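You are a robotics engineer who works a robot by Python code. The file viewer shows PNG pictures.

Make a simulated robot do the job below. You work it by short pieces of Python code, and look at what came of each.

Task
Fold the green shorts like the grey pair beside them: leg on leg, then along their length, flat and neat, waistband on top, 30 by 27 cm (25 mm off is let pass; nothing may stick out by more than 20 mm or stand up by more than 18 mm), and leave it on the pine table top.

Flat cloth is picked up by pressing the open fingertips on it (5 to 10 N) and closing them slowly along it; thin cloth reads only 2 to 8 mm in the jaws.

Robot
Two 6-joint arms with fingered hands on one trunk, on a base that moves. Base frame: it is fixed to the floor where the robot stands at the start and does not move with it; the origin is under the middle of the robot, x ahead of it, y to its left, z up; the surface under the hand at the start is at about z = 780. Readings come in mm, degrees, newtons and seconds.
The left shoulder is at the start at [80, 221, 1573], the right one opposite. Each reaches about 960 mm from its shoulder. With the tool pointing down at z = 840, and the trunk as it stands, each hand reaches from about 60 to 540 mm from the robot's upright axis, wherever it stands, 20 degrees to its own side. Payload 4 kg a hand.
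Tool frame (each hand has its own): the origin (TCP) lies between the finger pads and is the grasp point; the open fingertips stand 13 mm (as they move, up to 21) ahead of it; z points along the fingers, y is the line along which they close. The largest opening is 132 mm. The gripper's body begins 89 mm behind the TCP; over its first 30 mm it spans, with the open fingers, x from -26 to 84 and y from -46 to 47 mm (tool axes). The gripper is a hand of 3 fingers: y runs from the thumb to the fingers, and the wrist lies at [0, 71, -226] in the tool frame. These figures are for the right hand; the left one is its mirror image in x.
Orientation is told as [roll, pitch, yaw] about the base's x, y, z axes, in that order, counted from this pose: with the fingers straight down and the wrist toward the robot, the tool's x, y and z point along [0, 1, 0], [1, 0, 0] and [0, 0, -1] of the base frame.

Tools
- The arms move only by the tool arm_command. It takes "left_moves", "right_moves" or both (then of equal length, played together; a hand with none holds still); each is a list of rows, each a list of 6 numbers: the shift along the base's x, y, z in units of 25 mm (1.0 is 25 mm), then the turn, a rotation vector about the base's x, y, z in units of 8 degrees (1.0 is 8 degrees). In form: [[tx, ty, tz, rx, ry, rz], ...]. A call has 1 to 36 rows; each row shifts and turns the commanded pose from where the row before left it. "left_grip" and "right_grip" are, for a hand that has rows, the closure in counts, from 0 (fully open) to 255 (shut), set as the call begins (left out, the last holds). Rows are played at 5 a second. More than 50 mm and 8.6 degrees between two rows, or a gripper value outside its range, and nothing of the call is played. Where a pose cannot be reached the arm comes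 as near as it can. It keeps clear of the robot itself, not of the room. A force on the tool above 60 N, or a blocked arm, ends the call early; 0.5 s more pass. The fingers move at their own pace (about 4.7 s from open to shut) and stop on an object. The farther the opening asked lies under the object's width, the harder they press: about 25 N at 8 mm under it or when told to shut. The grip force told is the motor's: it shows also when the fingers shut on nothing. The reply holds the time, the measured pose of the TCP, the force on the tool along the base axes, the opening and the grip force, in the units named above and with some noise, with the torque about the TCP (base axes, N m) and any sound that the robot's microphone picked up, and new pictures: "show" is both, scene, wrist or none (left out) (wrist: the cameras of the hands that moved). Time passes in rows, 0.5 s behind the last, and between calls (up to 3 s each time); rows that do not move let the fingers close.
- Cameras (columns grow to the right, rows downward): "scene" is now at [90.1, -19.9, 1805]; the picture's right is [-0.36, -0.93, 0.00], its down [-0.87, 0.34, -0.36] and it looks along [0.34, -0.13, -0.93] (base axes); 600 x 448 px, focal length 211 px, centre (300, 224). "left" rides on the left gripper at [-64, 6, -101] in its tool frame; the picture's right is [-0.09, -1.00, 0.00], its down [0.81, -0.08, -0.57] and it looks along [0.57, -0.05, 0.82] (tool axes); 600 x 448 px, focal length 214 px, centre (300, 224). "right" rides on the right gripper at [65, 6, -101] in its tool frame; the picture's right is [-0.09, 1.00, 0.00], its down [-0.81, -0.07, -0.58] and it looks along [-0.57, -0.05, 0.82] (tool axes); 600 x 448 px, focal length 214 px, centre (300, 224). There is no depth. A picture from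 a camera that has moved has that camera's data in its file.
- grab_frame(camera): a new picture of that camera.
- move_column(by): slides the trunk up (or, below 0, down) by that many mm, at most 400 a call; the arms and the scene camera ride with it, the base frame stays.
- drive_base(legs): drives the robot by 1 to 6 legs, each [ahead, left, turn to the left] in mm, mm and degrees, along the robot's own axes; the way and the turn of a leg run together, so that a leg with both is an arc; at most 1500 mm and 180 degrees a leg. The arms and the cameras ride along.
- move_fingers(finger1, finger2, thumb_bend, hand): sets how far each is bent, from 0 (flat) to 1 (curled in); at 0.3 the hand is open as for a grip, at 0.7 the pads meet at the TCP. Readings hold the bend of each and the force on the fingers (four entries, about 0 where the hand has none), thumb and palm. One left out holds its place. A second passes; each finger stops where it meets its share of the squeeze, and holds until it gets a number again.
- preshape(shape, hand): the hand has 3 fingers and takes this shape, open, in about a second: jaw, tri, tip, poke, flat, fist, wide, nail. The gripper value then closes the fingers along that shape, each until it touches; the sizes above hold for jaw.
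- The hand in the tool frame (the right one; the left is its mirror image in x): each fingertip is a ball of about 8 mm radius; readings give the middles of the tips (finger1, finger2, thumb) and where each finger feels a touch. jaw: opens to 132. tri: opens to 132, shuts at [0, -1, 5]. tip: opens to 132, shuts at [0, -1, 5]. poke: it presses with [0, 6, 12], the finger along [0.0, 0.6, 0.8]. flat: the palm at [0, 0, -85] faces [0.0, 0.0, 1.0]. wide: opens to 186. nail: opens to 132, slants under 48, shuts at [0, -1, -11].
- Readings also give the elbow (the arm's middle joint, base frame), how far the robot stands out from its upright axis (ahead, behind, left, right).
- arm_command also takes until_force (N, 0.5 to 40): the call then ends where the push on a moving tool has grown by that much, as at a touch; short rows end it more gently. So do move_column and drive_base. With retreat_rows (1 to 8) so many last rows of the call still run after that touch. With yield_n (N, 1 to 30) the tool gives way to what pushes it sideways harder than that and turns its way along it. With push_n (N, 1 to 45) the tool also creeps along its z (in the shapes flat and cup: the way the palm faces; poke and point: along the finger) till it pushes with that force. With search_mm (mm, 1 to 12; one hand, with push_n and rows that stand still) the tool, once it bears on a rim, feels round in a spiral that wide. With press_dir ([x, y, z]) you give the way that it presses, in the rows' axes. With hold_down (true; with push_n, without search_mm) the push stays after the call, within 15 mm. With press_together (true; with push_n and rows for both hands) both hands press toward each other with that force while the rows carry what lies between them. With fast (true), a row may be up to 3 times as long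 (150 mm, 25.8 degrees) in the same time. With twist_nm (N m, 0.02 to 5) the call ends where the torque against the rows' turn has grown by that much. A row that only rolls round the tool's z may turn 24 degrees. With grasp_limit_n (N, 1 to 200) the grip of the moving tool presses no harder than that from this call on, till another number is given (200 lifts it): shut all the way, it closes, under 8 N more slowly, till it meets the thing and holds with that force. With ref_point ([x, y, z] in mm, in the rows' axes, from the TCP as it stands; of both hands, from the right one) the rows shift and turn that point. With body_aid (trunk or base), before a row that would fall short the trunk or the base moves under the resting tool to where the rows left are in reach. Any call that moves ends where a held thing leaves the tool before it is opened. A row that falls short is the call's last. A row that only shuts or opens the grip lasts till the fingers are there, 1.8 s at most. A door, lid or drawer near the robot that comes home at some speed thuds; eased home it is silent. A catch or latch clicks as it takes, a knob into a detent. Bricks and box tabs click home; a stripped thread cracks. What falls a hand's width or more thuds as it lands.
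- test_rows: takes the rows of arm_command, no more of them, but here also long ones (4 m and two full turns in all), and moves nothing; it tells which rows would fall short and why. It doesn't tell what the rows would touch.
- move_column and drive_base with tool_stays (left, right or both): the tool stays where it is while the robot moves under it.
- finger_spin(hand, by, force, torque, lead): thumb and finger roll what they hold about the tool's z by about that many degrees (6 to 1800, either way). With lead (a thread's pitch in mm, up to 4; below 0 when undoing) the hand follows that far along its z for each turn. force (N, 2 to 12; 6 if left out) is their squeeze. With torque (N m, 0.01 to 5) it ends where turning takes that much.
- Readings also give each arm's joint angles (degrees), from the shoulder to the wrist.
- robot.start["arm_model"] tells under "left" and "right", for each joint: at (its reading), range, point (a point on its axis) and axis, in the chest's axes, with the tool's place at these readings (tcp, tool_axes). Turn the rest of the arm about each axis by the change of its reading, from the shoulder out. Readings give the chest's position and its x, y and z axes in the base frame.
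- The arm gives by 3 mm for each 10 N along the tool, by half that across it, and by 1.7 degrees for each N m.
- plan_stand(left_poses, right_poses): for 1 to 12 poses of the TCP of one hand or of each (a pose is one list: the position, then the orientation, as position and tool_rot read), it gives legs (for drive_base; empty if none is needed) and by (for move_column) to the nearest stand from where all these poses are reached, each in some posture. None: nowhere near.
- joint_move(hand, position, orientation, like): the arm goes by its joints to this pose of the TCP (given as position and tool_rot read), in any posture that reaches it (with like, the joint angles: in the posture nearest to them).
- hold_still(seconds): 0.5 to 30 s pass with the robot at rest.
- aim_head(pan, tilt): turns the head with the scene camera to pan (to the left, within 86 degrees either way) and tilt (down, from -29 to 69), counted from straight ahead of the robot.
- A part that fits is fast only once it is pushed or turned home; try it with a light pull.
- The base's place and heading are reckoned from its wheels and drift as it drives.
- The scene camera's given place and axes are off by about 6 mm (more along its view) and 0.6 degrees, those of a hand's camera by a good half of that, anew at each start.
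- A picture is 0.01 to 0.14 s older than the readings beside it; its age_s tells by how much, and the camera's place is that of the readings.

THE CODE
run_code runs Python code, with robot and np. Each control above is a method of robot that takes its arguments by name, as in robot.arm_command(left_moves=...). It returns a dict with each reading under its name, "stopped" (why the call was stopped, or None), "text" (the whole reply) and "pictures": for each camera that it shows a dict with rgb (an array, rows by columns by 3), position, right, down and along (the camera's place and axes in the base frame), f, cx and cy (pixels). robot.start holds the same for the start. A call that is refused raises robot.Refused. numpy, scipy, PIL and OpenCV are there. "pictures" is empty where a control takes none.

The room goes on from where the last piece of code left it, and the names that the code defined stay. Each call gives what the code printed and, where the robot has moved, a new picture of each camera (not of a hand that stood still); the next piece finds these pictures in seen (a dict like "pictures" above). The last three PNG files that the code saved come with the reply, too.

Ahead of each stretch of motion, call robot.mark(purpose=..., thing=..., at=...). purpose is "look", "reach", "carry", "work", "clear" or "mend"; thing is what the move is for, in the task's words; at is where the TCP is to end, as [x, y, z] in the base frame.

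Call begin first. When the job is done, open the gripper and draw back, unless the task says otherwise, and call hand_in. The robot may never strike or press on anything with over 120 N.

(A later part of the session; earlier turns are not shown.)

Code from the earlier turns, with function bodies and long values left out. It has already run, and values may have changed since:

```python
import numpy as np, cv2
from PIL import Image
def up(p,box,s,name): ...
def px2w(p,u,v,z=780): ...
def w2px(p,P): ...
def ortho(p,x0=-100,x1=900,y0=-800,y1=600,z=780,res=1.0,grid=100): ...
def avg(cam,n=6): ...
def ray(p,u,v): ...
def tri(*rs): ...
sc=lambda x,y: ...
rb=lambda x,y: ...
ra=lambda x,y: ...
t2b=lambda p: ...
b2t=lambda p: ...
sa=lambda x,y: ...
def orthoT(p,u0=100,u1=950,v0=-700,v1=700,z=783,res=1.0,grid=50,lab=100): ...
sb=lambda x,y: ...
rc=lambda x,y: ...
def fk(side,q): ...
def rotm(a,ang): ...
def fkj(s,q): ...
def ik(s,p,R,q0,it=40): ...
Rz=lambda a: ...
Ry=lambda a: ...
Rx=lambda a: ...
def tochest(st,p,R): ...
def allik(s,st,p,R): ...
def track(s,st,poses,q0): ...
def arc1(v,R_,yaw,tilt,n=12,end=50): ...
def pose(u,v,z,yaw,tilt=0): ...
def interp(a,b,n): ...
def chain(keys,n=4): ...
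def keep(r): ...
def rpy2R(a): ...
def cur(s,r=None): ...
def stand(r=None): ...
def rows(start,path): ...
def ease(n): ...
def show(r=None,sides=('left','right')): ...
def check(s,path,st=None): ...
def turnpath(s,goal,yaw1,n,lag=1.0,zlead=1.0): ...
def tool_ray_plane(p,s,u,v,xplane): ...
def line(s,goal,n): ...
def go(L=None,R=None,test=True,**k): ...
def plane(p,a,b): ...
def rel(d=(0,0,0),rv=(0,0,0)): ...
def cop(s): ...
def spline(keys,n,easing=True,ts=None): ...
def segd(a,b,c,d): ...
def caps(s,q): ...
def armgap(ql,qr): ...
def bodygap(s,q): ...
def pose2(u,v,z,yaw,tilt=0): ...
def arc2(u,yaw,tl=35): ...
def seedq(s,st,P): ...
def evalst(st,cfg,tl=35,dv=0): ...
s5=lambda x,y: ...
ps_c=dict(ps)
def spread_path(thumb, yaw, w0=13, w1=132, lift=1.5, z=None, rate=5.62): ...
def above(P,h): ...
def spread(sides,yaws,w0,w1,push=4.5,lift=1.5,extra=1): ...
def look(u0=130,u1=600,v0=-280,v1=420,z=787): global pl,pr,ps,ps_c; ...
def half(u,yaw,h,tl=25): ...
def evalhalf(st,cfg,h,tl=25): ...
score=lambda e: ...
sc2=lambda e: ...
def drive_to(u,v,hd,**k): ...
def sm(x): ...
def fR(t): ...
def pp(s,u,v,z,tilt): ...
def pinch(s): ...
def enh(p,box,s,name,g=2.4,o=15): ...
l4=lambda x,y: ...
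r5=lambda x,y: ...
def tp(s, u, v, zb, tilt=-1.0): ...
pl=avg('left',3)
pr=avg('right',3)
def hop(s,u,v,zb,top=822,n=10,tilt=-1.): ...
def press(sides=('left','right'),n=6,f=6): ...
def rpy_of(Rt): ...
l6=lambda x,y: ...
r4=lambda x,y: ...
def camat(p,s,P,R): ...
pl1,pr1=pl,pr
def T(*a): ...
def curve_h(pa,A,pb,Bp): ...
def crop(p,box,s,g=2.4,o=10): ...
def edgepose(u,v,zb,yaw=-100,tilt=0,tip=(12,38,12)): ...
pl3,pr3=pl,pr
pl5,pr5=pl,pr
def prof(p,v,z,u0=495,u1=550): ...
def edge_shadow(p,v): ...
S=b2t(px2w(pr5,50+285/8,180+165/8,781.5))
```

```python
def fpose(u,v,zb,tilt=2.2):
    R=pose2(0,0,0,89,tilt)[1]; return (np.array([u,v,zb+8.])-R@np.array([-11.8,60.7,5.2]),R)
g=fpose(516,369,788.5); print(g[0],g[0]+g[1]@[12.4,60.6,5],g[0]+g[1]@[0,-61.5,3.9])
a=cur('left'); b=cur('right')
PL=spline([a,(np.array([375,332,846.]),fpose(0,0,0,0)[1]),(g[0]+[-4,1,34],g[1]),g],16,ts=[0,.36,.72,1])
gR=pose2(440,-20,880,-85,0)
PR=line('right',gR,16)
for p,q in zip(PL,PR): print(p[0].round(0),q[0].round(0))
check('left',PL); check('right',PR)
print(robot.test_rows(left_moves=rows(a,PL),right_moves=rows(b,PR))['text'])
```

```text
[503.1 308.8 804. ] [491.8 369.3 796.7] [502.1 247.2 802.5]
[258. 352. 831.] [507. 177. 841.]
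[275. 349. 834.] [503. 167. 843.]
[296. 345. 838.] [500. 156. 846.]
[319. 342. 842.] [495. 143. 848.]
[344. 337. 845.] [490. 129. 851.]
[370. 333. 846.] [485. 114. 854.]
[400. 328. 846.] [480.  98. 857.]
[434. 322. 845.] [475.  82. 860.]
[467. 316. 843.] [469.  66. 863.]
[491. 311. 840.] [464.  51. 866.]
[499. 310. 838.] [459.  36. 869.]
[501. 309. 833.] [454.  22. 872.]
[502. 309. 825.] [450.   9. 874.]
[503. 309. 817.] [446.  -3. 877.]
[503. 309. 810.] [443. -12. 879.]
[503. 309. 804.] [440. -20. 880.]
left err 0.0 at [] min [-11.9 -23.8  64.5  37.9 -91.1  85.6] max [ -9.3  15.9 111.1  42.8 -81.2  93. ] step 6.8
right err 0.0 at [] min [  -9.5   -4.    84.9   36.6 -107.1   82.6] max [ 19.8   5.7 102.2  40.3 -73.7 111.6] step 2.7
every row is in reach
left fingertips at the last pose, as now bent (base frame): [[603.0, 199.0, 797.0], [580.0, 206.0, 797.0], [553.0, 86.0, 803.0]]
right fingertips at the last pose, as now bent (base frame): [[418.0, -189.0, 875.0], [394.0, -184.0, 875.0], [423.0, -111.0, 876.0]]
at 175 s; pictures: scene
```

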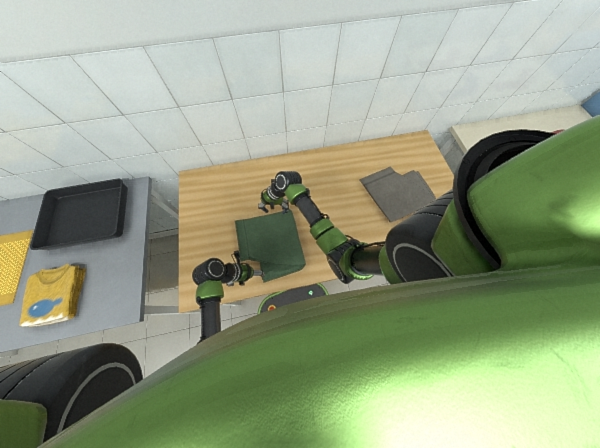

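```python
robot.mark(purpose='reach',thing='green shorts: raised waistband corner',at=t2b(g[0]).tolist())
h=(g[0]+[0,0,32],g[1])
PL=spline([a,(np.array([375,332,846.]),fpose(0,0,0,0)[1]),h],12,ts=[0,.5,1])
PR=line('right',gR,12)
r=go(PL,PR,right_grip=0)
look(130,600,-100,500,793); pl6,pr6=pl,pr
Image.fromarray(pl['rgb']).resize((1200,896),Image.BICUBIC).save('b.png')
```

```text
t 177.9 stopped None stand [  -7.9  189.4    8.1 1469.8]
left uvz [503.2 307.4 836.2] yaw 89.0 zaxis [  0.1  -2.2 -57.3] F [-0.7 -0.7  0.8] T [0.06, -0.14, 0.03] w 105.6 g 0.1
    q [-12.2, 13.8, 0.0, 73.4, 42.2, -85.7, 90.3] bend [0.38, 0.38, 0.38] ff [0.1, 0.0, 0.1, 0.1, 0.0, 0.0] tips [[-11.8, 60.7, 5.2], [12.4, 60.6, 5.0], [0.1, -61.3, 3.9]]
right uvz [440.  -20.3 880.1] yaw -85.0 zaxis [ -0.2  -0.1 -57.3] F [ 0.   0.2 -0.1] T [-0.04, 0.02, -0.02] w 130.9 g 0.0
    q [20.0, -4.5, 0.0, 103.1, 40.0, -107.4, 82.5] bend [0.3, 0.3, 0.3] ff [0.0, 0.0, 0.1, 0.0, 0.0, 0.0] tips [[12.6, 74.0, 4.4], [-12.1, 74.1, 4.6], [0.1, -75.4, 3.7]]
at 178 s; pictures: scene, right, left, a.png, b.png
```

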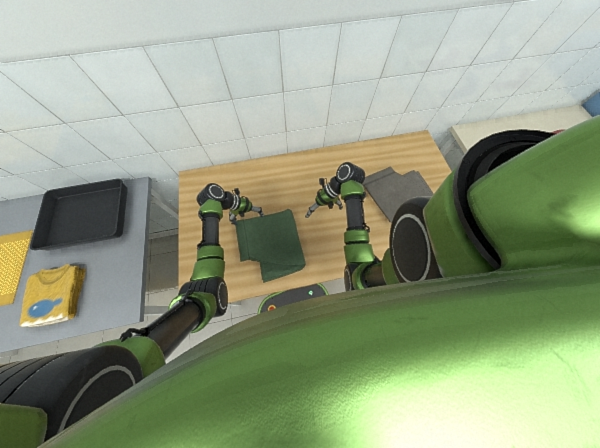

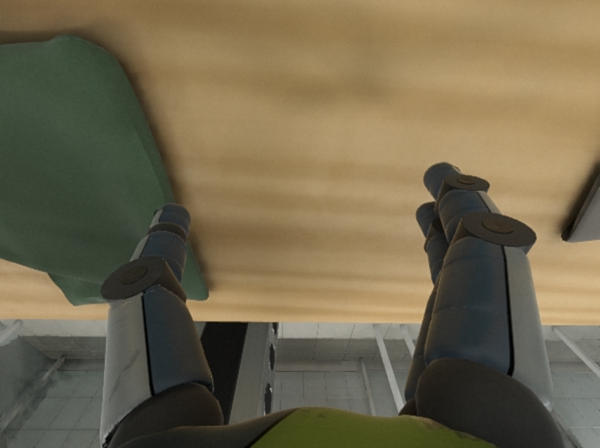

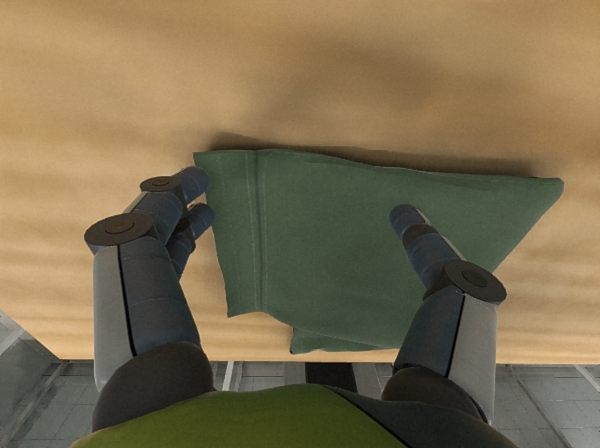

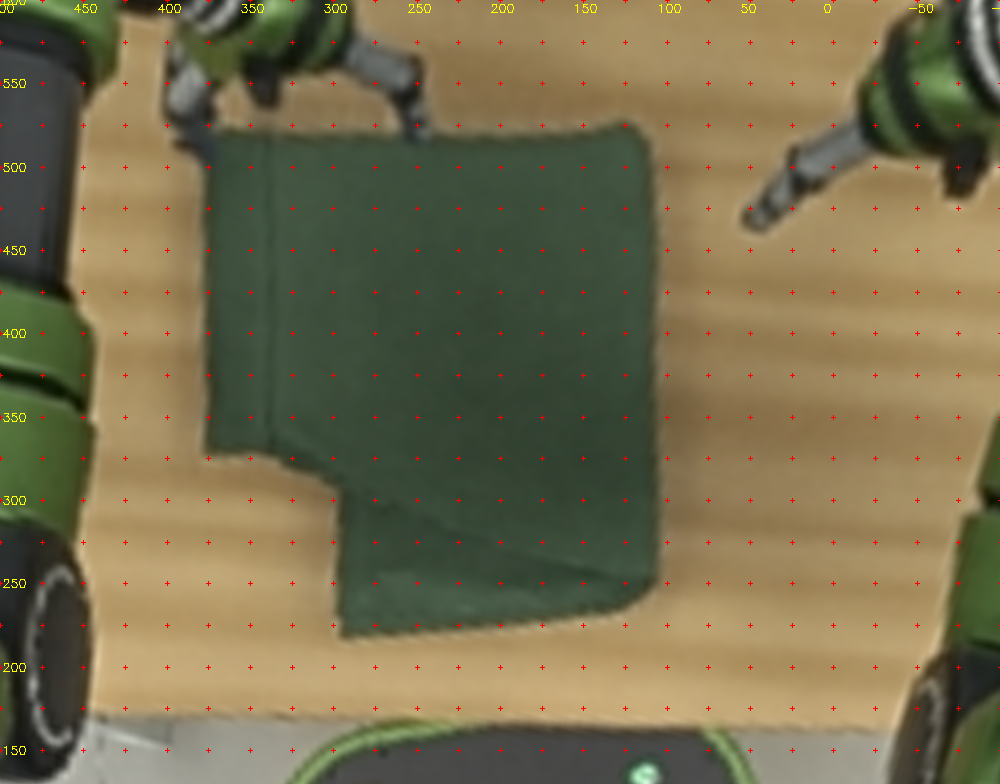

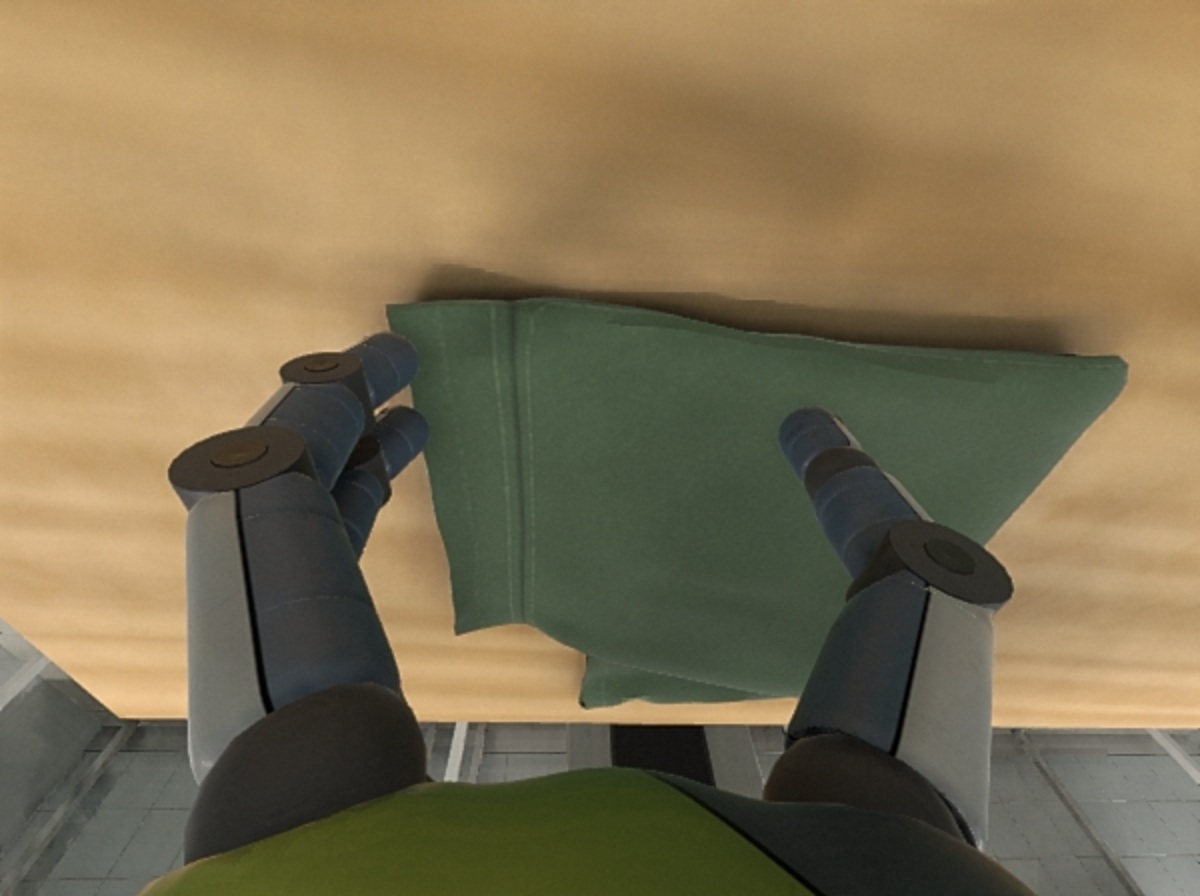

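```python
print('far waist corner',T((pl6,387,305),(pr5,2*(50+98/8),2*(180+385/8))))
for z in (795,800,805,810): print(z,b2t(px2w(pl6,193.3,152.3,z)).round(0), b2t(px2w(pl6,227.5,317,z)).round(0),b2t(px2w(pl1,211.5,194.3,z)).round(0))
print('near waist corner',T((pl6,456,635),(pl1,424,389)))
enh(pl6,(180,120,330,330),5,'b.png',g=2.2,o=10)
```

```text
far waist corner ([524.8, 372.0, 806.1], [0.2, 0.2])
795 [521. 377. 795.] [334. 376. 795.] [336. 376. 795.]
800 [523. 375. 800.] [343. 374. 800.] [339. 374. 800.]
805 [524. 372. 805.] [351. 372. 805.] [341. 372. 805.]
810 [526. 370. 810.] [359. 370. 810.] [344. 369. 810.]
near waist corner ([336.8, 375.4, 796.7], [0.0, 0.0])
at 178 s; pictures: b.png
```

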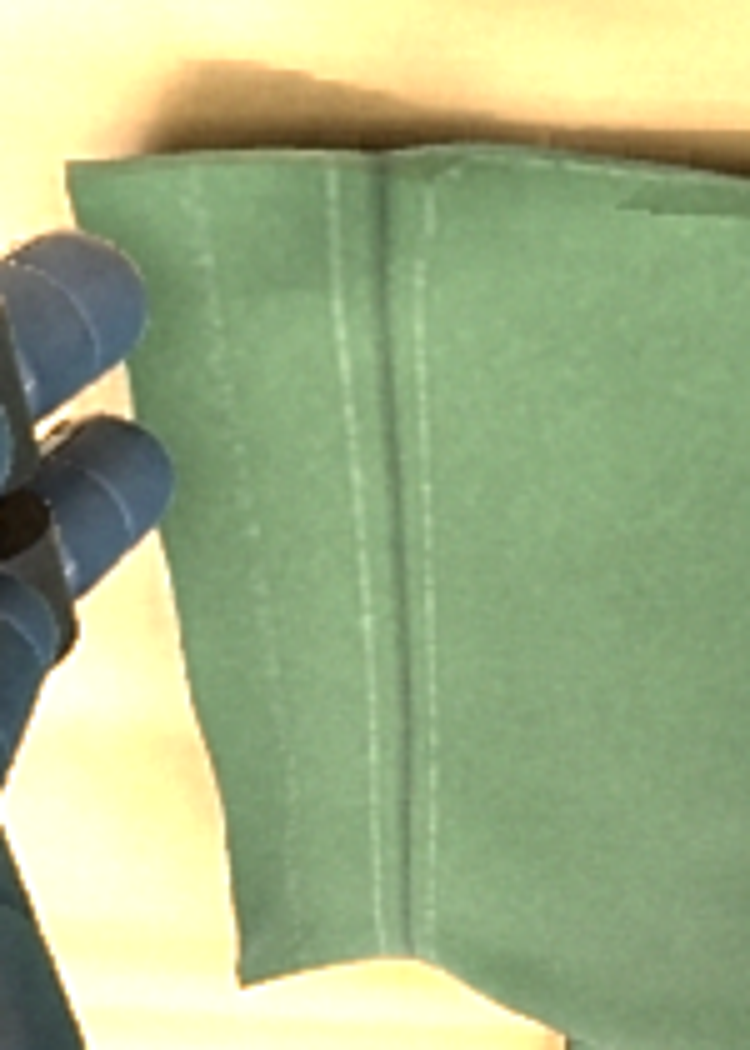

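```python
g=fpose(518,370.5,788.5)
robot.mark(purpose='work',thing='green shorts: press the waistband corner flat',at=t2b(g[0]).tolist())
a=cur('left')
PL=spline([a,fpose(517.5,364.5,807),g],7,ts=[0,.45,1])
r=go(PL,None)
r=press(('left',),n=9,f=9)
pl7=avg('left',3)
Image.fromarray(pl7['rgb']).resize((1200,896),Image.BICUBIC).save('b.png')
```

```text
t 179.9 stopped None stand [  -8.   189.1    8.1 1469.8]
left uvz [504.6 310.9 803.9] yaw 89.0 zaxis [  0.1  -2.1 -57.3] F [-0.8 -0.8  1.2] T [0.08, -0.16, 0.06] w 105.6 g 0.1
    q [-11.8, 15.3, 0.0, 65.9, 42.6, -81.5, 85.9] bend [0.38, 0.38, 0.38] ff [0.1, 0.0, 0.0, 0.0, 0.0, 0.0] tips [[-11.8, 60.7, 5.2], [12.4, 60.6, 5.0], [0.1, -61.3, 3.9]]
t 182.4 stopped None stand [  -8.9  189.1    8.2 1469.8]
left uvz [506.4 310.7 798.7] yaw 89.1 zaxis [  0.3  -1.6 -57.3] F [-0.4  0.6  8.6] T [0.32, -0.11, 0.01] w 101.6 g 2.9
    q [-12.0, 15.8, 0.0, 64.3, 42.3, -80.3, 85.3] bend [0.4, 0.4, 0.39] ff [0.0, 0.0, 0.0, 0.0, 0.1, 0.1] tips [[-12.2, 56.8, 5.1], [12.6, 58.4, 6.2], [-0.1, -57.0, 5.2]]
at 182 s; pictures: scene, left, b.png
```

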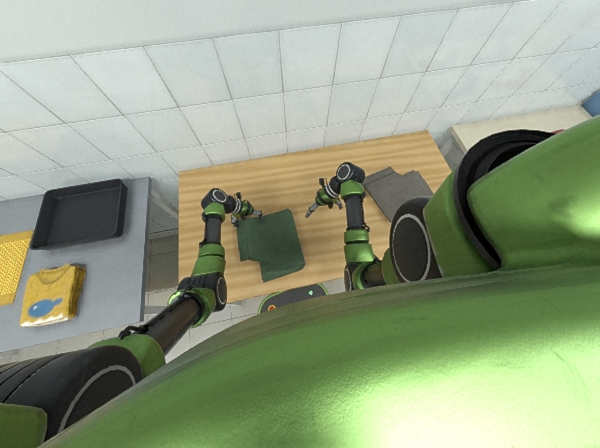

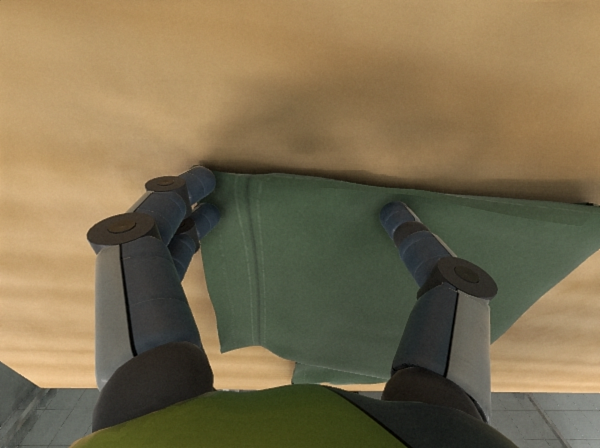

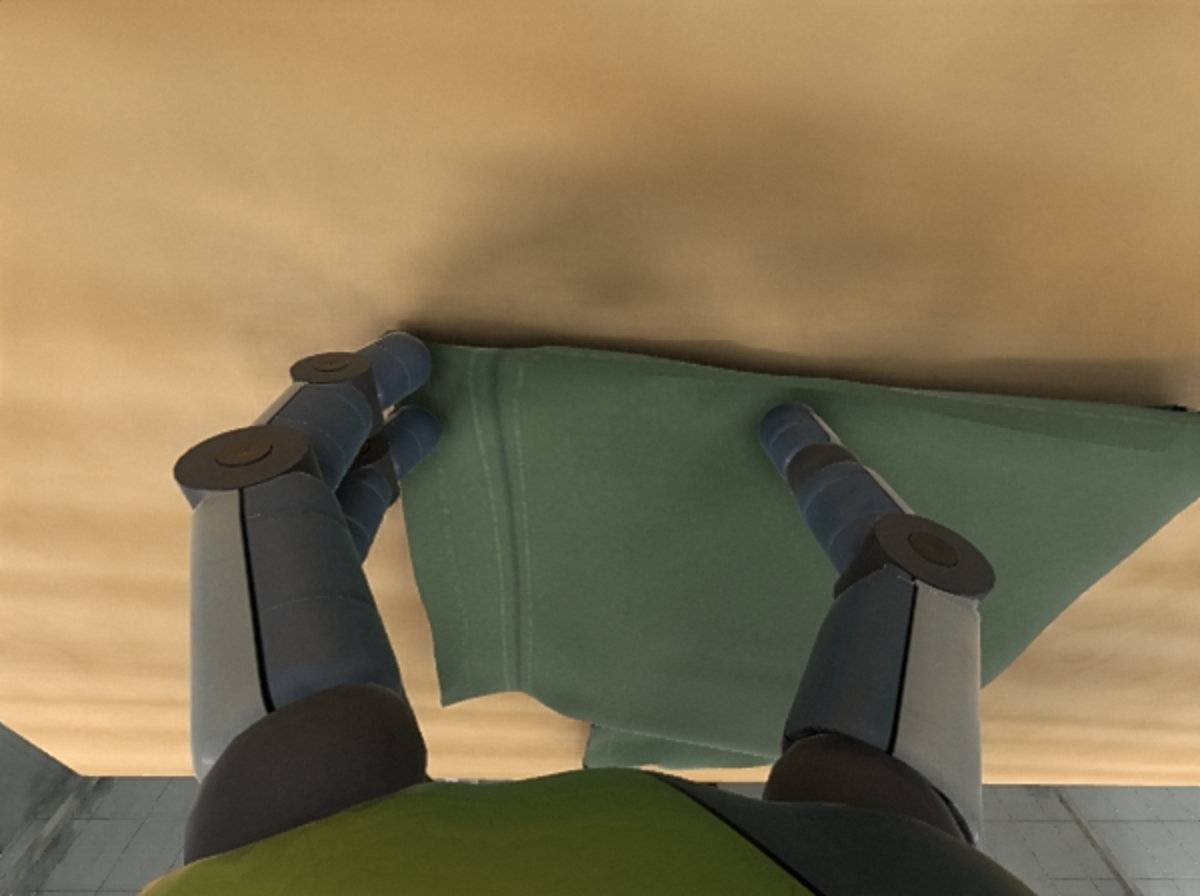

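```python
robot.mark(purpose='clear',thing='green shorts',at=t2b(h[0]).tolist())
r=go(line('left',(h[0]+[1,2,2],h[1]),5),None)
look(130,600,-100,500,793); pl8=pl
Image.fromarray(np.vstack([np.array(crop(p,(180,115,420,215),5,2.0)) for p in (pl6,pl8)])).save('b.png')
Image.fromarray(pl['rgb']).resize((1200,896),Image.BICUBIC).save('c.png')
```

```text
t 183.9 stopped None stand [  -7.9  189.3    8.1 1469.8]
left uvz [502.6 311.1 834.7] yaw 89.1 zaxis [ -0.6  -2.6 -57.2] F [-0.4 -0.5 -0.1] T [0.04, -0.09, 0.0] w 107.6 g 0.1
    q [-11.5, 14.1, 0.0, 72.6, 42.7, -86.2, 89.9] bend [0.38, 0.38, 0.38] ff [0.0, 0.0, 0.0, 0.1, 0.1, 0.0] tips [[-12.5, 60.5, 5.8], [11.3, 60.9, 5.8], [-0.1, -62.4, 4.2]]
at 184 s; pictures: scene, left, a.png, b.png, c.png
```

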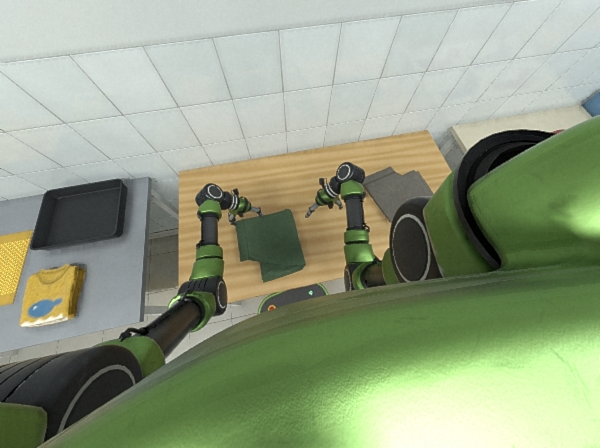

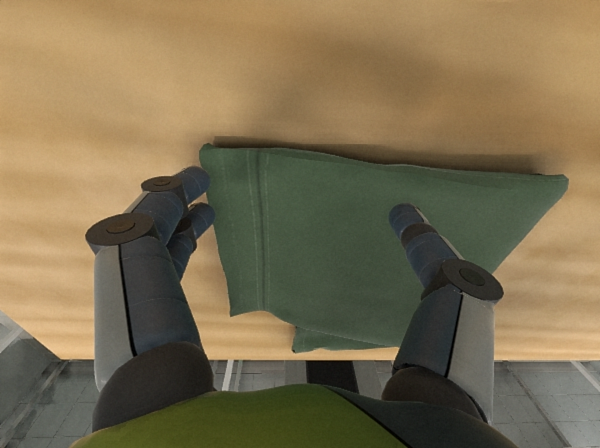

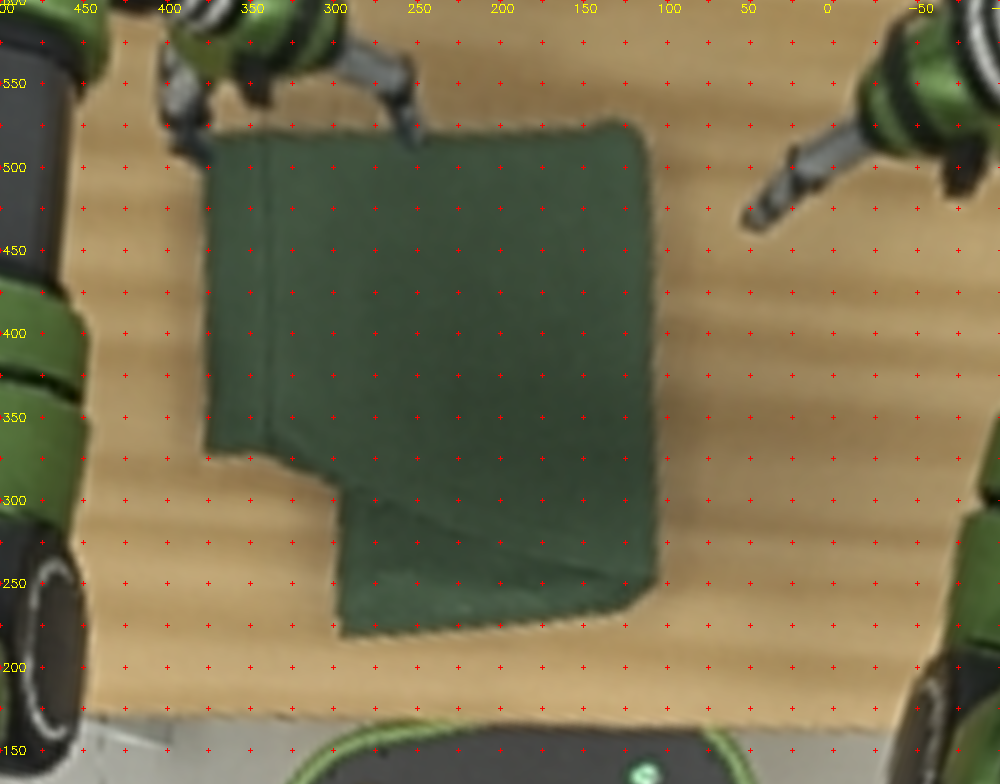

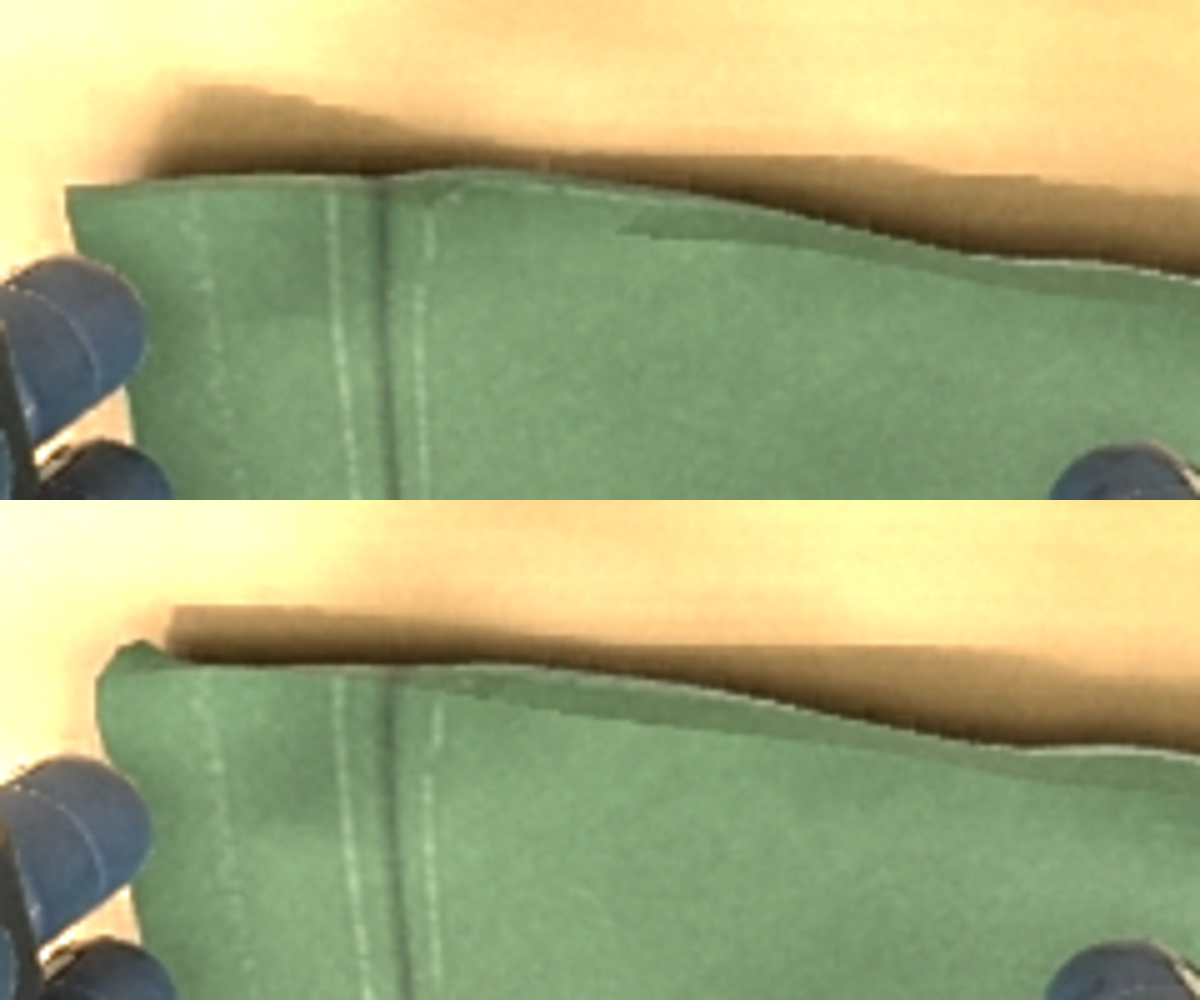

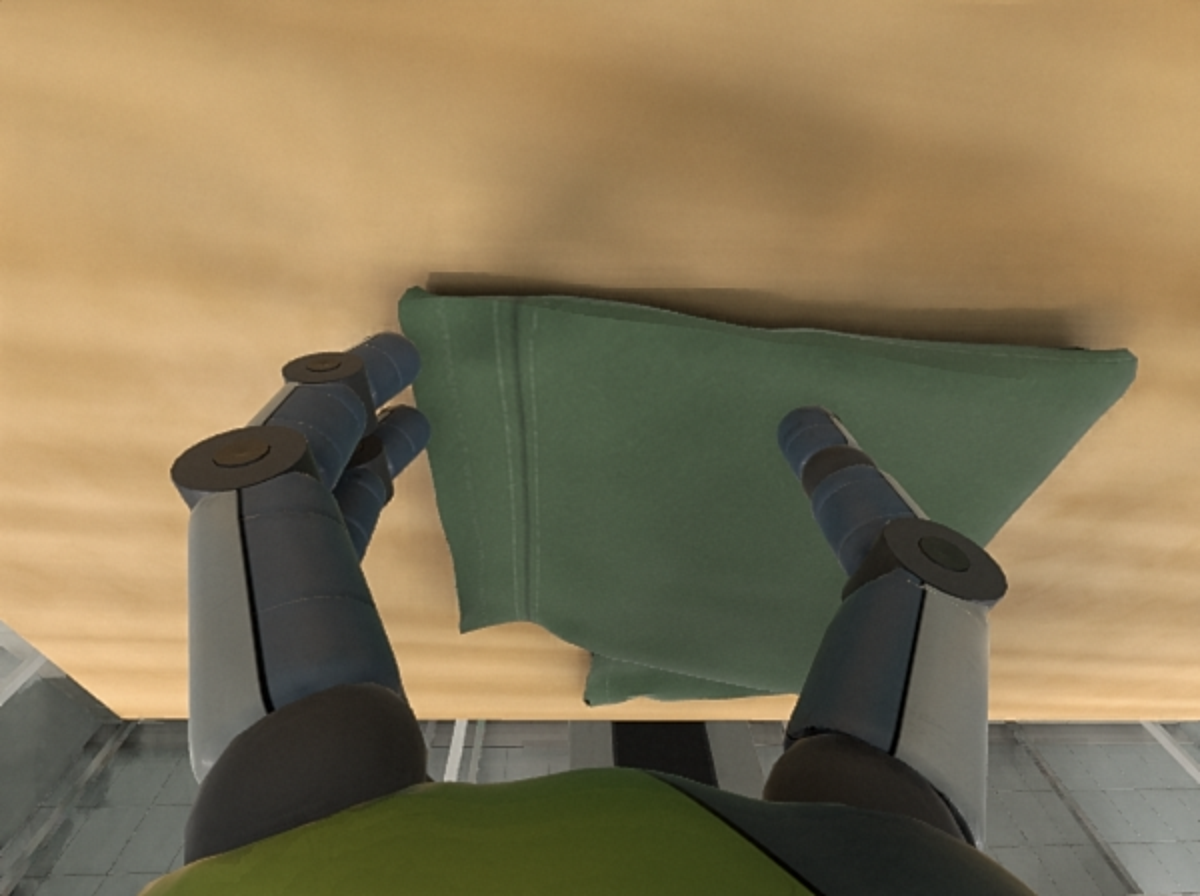

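```python
gL=pose2(480,495,880,89,0)
robot.mark(purpose='clear',thing='green shorts',at=t2b(gL[0]).tolist())
a=cur('left')
PL=spline([a,(np.array([497,365,858.]),gL[1]),gL],10,ts=[0,.35,1])
check('left',PL)
r=go(PL,None,left_grip=0)
look(130,600,-100,500,793); pl9=pl; pr9=pr
Image.fromarray(pl['rgb']).resize((1200,896),Image.BICUBIC).save('b.png')
enh(pl9,(380,40,600,340),4,'c.png',g=2.2,o=10)
```

```text
left err 0.0 at [] min [ -10.4   12.3   72.9   39.1 -106.    78. ] max [ 10.3  14.2  81.6  42.3 -87.4  89.6] step 3.0
t 186.5 stopped None stand [  -8.   189.9    8.1 1469.8]
left uvz [480.3 494.7 879.8] yaw 88.7 zaxis [ -0.   -0.4 -57.3] F [-0.3 -0.6  0.3] T [0.08, -0.09, 0.0] w 132.0 g 0.0
    q [10.2, 13.2, 0.0, 81.9, 39.5, -106.4, 78.0] bend [0.3, 0.3, 0.28] ff [0.0, 0.1, 0.0, 0.0, 0.1, 0.0] tips [[-11.6, 74.7, 5.4], [10.9, 73.5, 6.3], [0.1, -75.3, 4.0]]
at 187 s; pictures: scene, left, a.png, b.png, c.png
```

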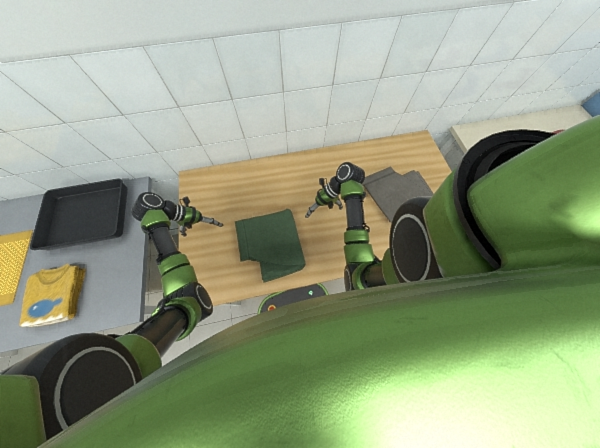

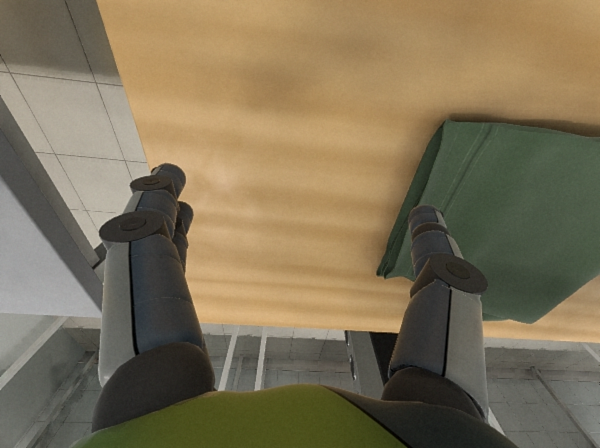

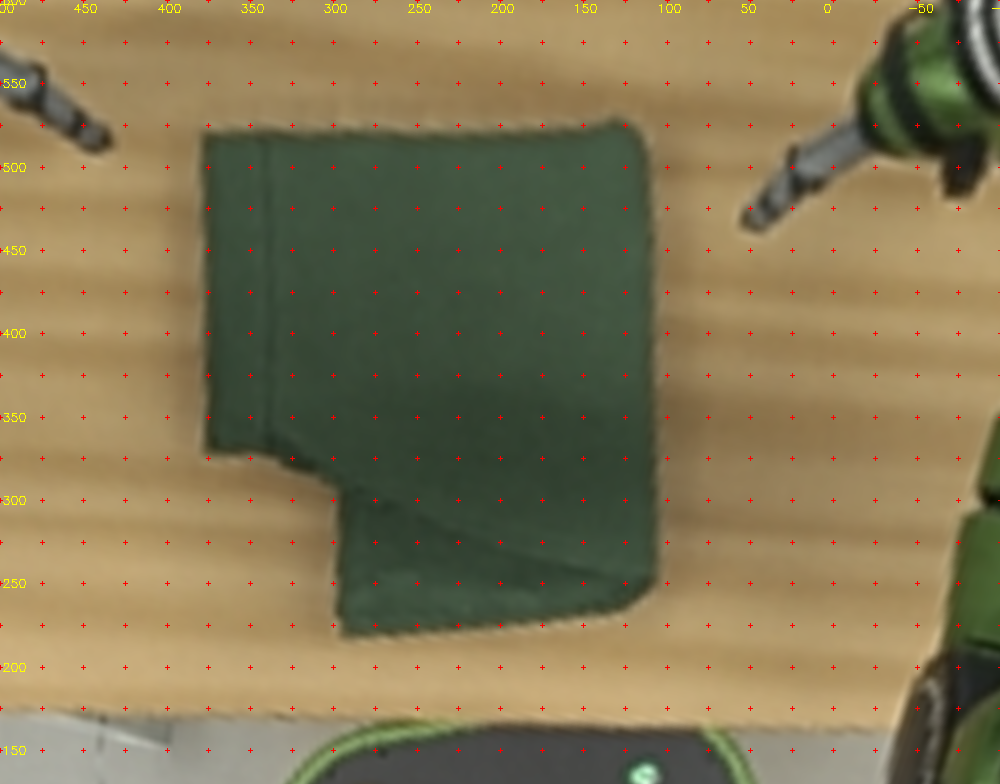

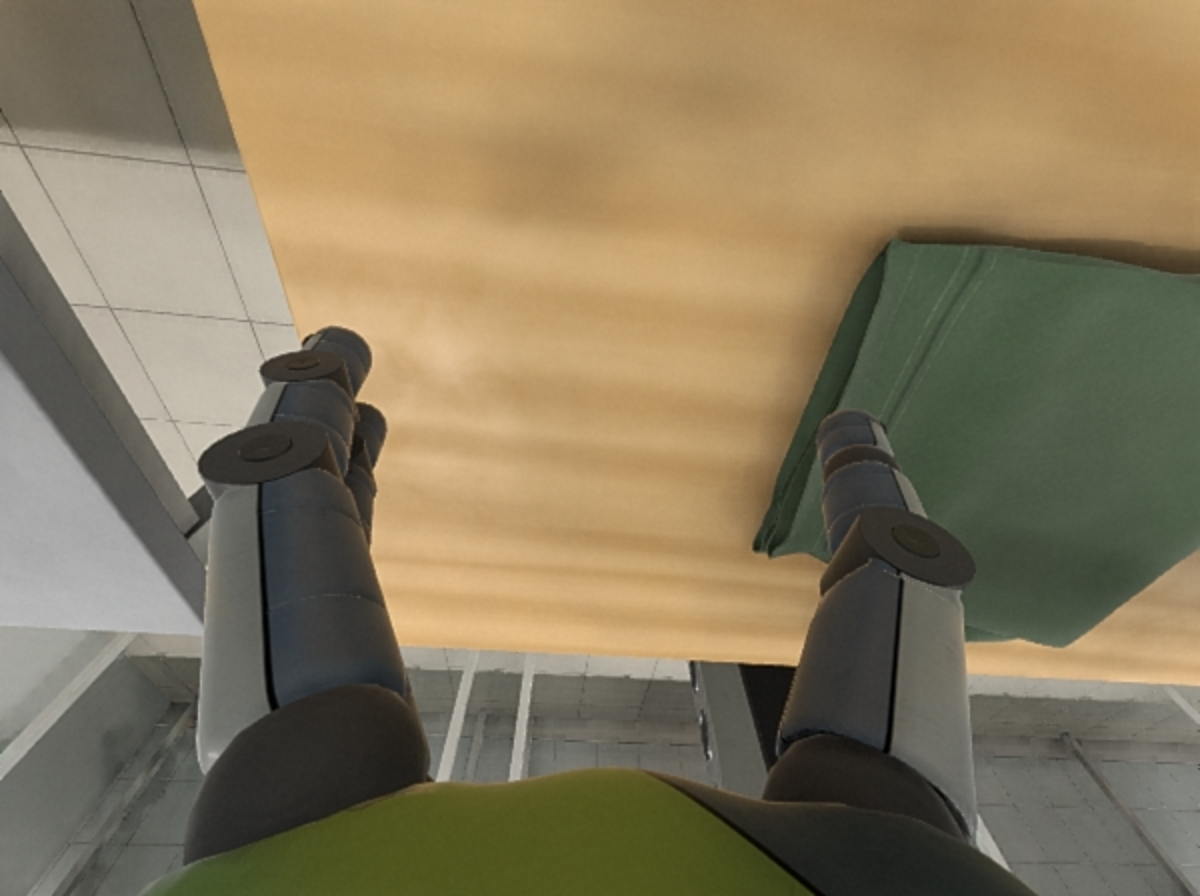

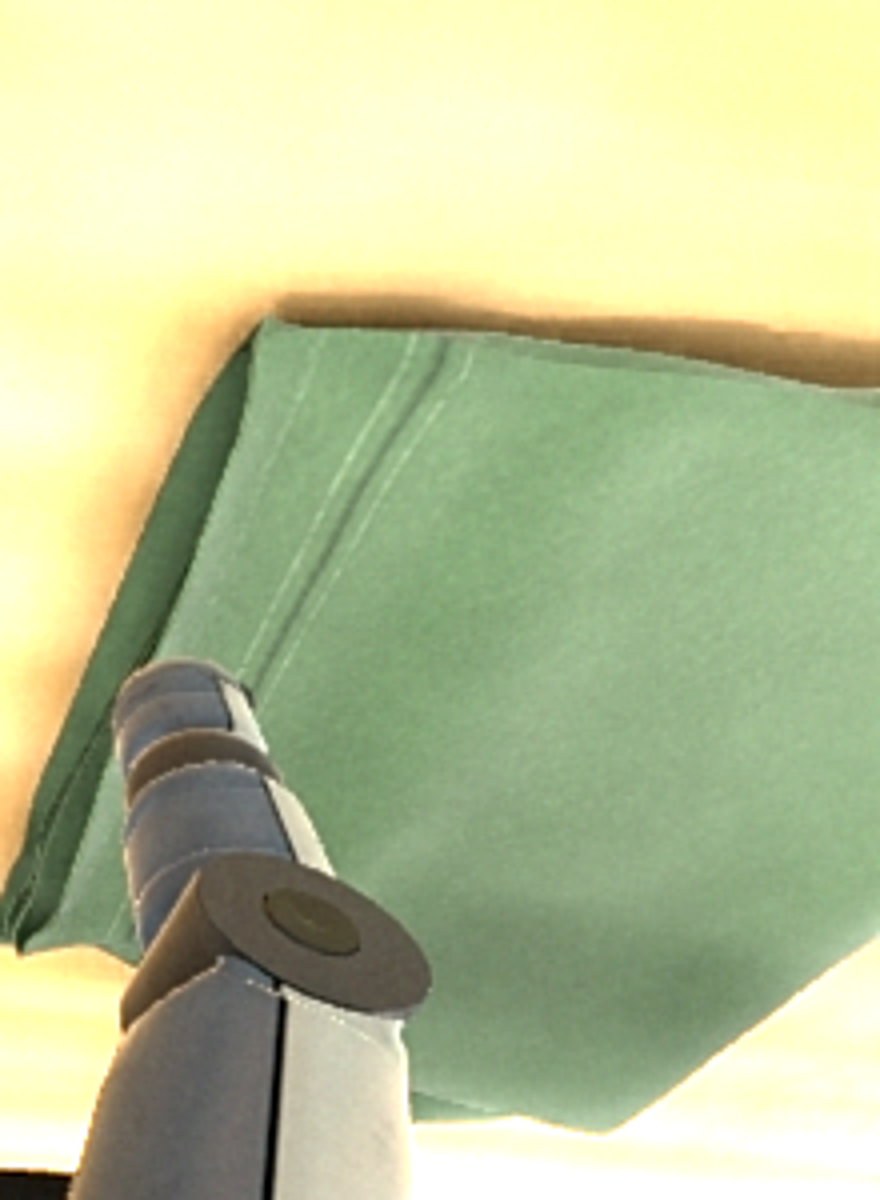

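```python
c4=lambda x,y:(2*(380+x/4),2*(40+y/4))
print('far waist tip',T((pl8,416,287),(pl9,*c4(270,316))))
print('seam at far edge',T((pl8,518,301),(pl9,*c4(446,338))))
print('near waist corner',T((pl8,462,633),(pl9,*c4(22,955))))
top=[c4(*p) for p in [(268,318),(254,345),(248,385),(238,430),(215,490),(190,570),(160,640)]]
for o in curve_h(pl8,[(399,303),(401,325),(412,390),(427,450),(438,515)],pl9,top): print('waist edge',o)
for p,n in ((pl8,'left'),):
    c=b2t(p['position'])
    for v in (135,150,170,190,210,270,290,310,330,350,365):
        ue,us_=edge_shadow(p,v); s=(c[0]-ue)/(c[2]-781.5); print('far edge v',v,ue,us_,round((us_-ue)/(s+.45),1))
# outline
im=orthoT(ps_c,180,580,60,420,z=790,res=0.5,grid=0).astype(float)
m=((im[...,1]-im[...,0])>-8)&(im.sum(2)<330)
n,lab,st,_=cv2.connectedComponentsWithStats(m.astype(np.uint8)); k=1+st[1:,4].argmax()
pts=np.argwhere(lab==k)[:,::-1].astype(np.float32); rect=cv2.minAreaRect(pts); print('size',np.array(rect[1])*.5,rect[2], 'u',580-pts[:,1].max()*.5,580-pts[:,1].min()*.5,'v',420-pts[:,0].max()*.5,420-pts[:,0].min()*.5)
Image.fromarray(pr9['rgb']).resize((1200,896),Image.BICUBIC).save('b.png')
```

```text
far waist tip ([522.8, 373.6, 782.5], [0.3, 0.3])
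seam at far edge ([522.1, 338.9, 788.3], [0.4, 0.4])
near waist corner ([338.1, 375.2, 796.7], [0.1, 0.1])
waist edge ([519.0, 378.0, 788.0], np.float64(0.1))
waist edge ([513.0, 378.0, 790.0], np.float64(0.1))
waist edge ([490.0, 377.0, 794.0], np.float64(0.1))
waist edge ([464.0, 375.0, 796.0], np.float64(0.1))
waist edge ([440.0, 372.0, 806.0], np.float64(17.2))
far edge v 135 515.75 531.0 19.3
far edge v 150 516.0 530.0 17.7
far edge v 170 515.75 528.75 16.4
far edge v 190 515.5 527.5 15.1
far edge v 210 516.0 527.0 13.9
far edge v 270 518.75 529.25 13.6
far edge v 290 521.25 528.0 8.9
far edge v 310 522.75 526.75 5.4
far edge v 330 523.25 527.75 6.1
far edge v 350 521.25 529.0 10.3
far edge v 365 520.75 528.0 9.6
size [307.2 274.4] 88.59031677246094 u 218.5 529.5 v 104.0 380.0
at 187 s; pictures: b.png
```

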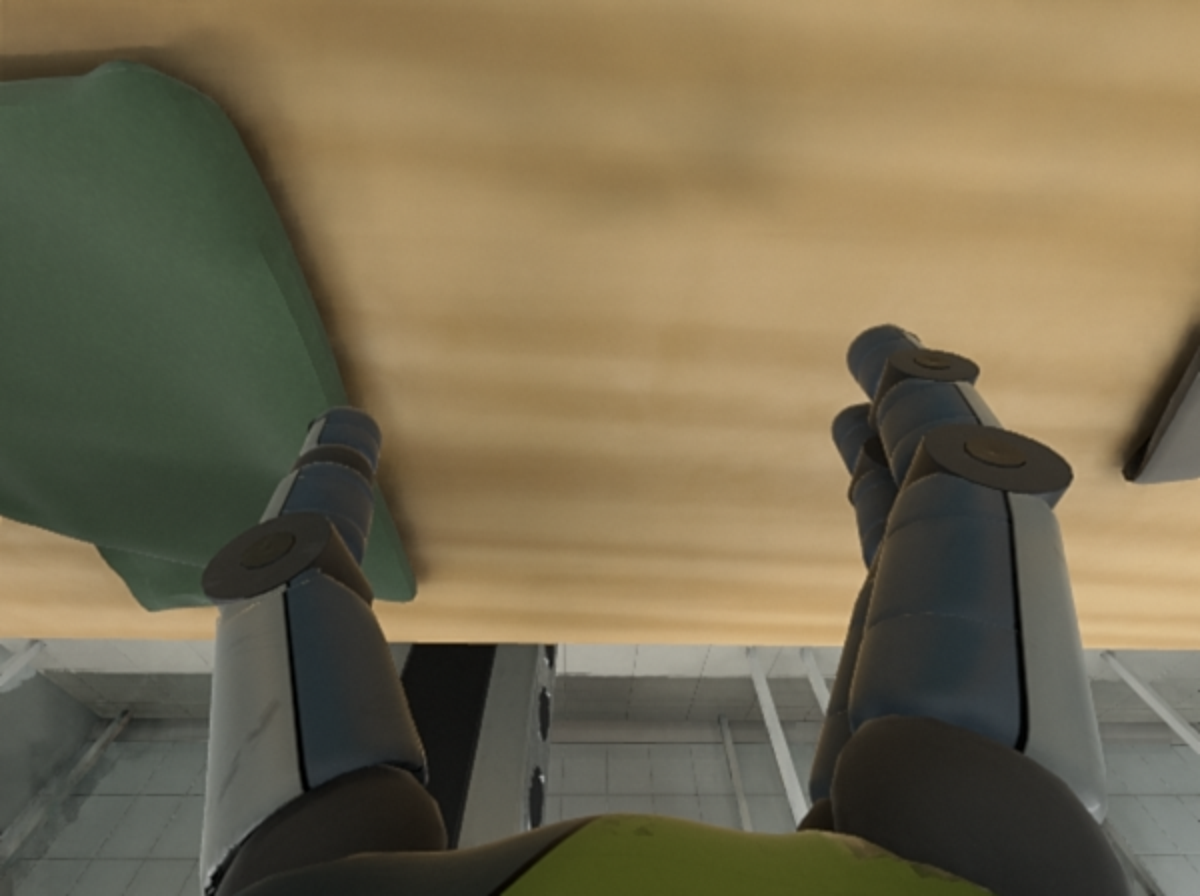

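```python
def sil(p,u,vs):
    # silhouette of the fold at this u, as seen on the table plane
    P=np.array([t2b([u,v,795.]) for v in vs]); q=w2px(p,P).astype(np.float32)
    ok=(q[:,0]>0)&(q[:,0]<599)&(q[:,1]>0)&(q[:,1]<447)
    c=cv2.remap(p['rgb'].astype(np.float32),q[None,:,0],q[None,:,1],cv2.INTER_LINEAR)[0]
    wood=(c[:,0]-c[:,1])>2; i=np.argmax(wood)
    if not wood.any() or not ok[i] or i==0: return None
    g=c[max(0,i-10)]
    if g[1]-g[2]<4: return None
    return vs[i]
vs=np.arange(135,60,-.25)
for u in (255,280,310,340,370,400,430,460,480,500,510):
    out=[]
    for p in (pl8,pl9,ps_c,pr9):
        v=sil(p,u,vs); c=b2t(p['position'])
        out.append(None if v is None else (round(float(v),1),round(float(np.degrees(np.arctan2(c[1]-v,c[2]-795))))))
    print(u,out)
print('corner',T((pl8,1128,350),(pr9,135,62)),T((pl8,1110,350),(pr9,112,63)))
Image.fromarray(np.vstack([np.array(crop(pl8,(480,145,600,215),8,2.2)),np.array(crop(pr9,(10,10,130,80),8,2.2))])).save('b.png')
```

```text
255 [None, (110.5, 65), (107.5, 4), (109.0, -35)]
280 [(72.8, 61), (108.5, 65), (106.0, 4), (106.0, -34)]
310 [None, (107.8, 65), (106.5, 4), None]
340 [None, (106.8, 65), (108.0, 4), (105.5, -34)]
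370 [(112.2, 56), None, (108.8, 4), (123.2, -38)]
400 [None, None, (108.8, 4), (106.2, -34)]
430 [(107.2, 57), None, (108.5, 4), (102.5, -33)]
460 [(106.8, 57), None, (109.2, 4), (102.2, -33)]
480 [(107.2, 57), None, (110.2, 4), (102.8, -33)]
500 [(105.8, 57), None, (112.0, 4), (104.5, -34)]
510 [(106.5, 57), None, (114.2, 3), (105.8, -34)]
corner ([525.3, 126.1, 800.6], [2.2, 2.2]) ([525.1, 133.2, 800.9], [2.2, 2.2])
at 187 s; pictures: b.png
```

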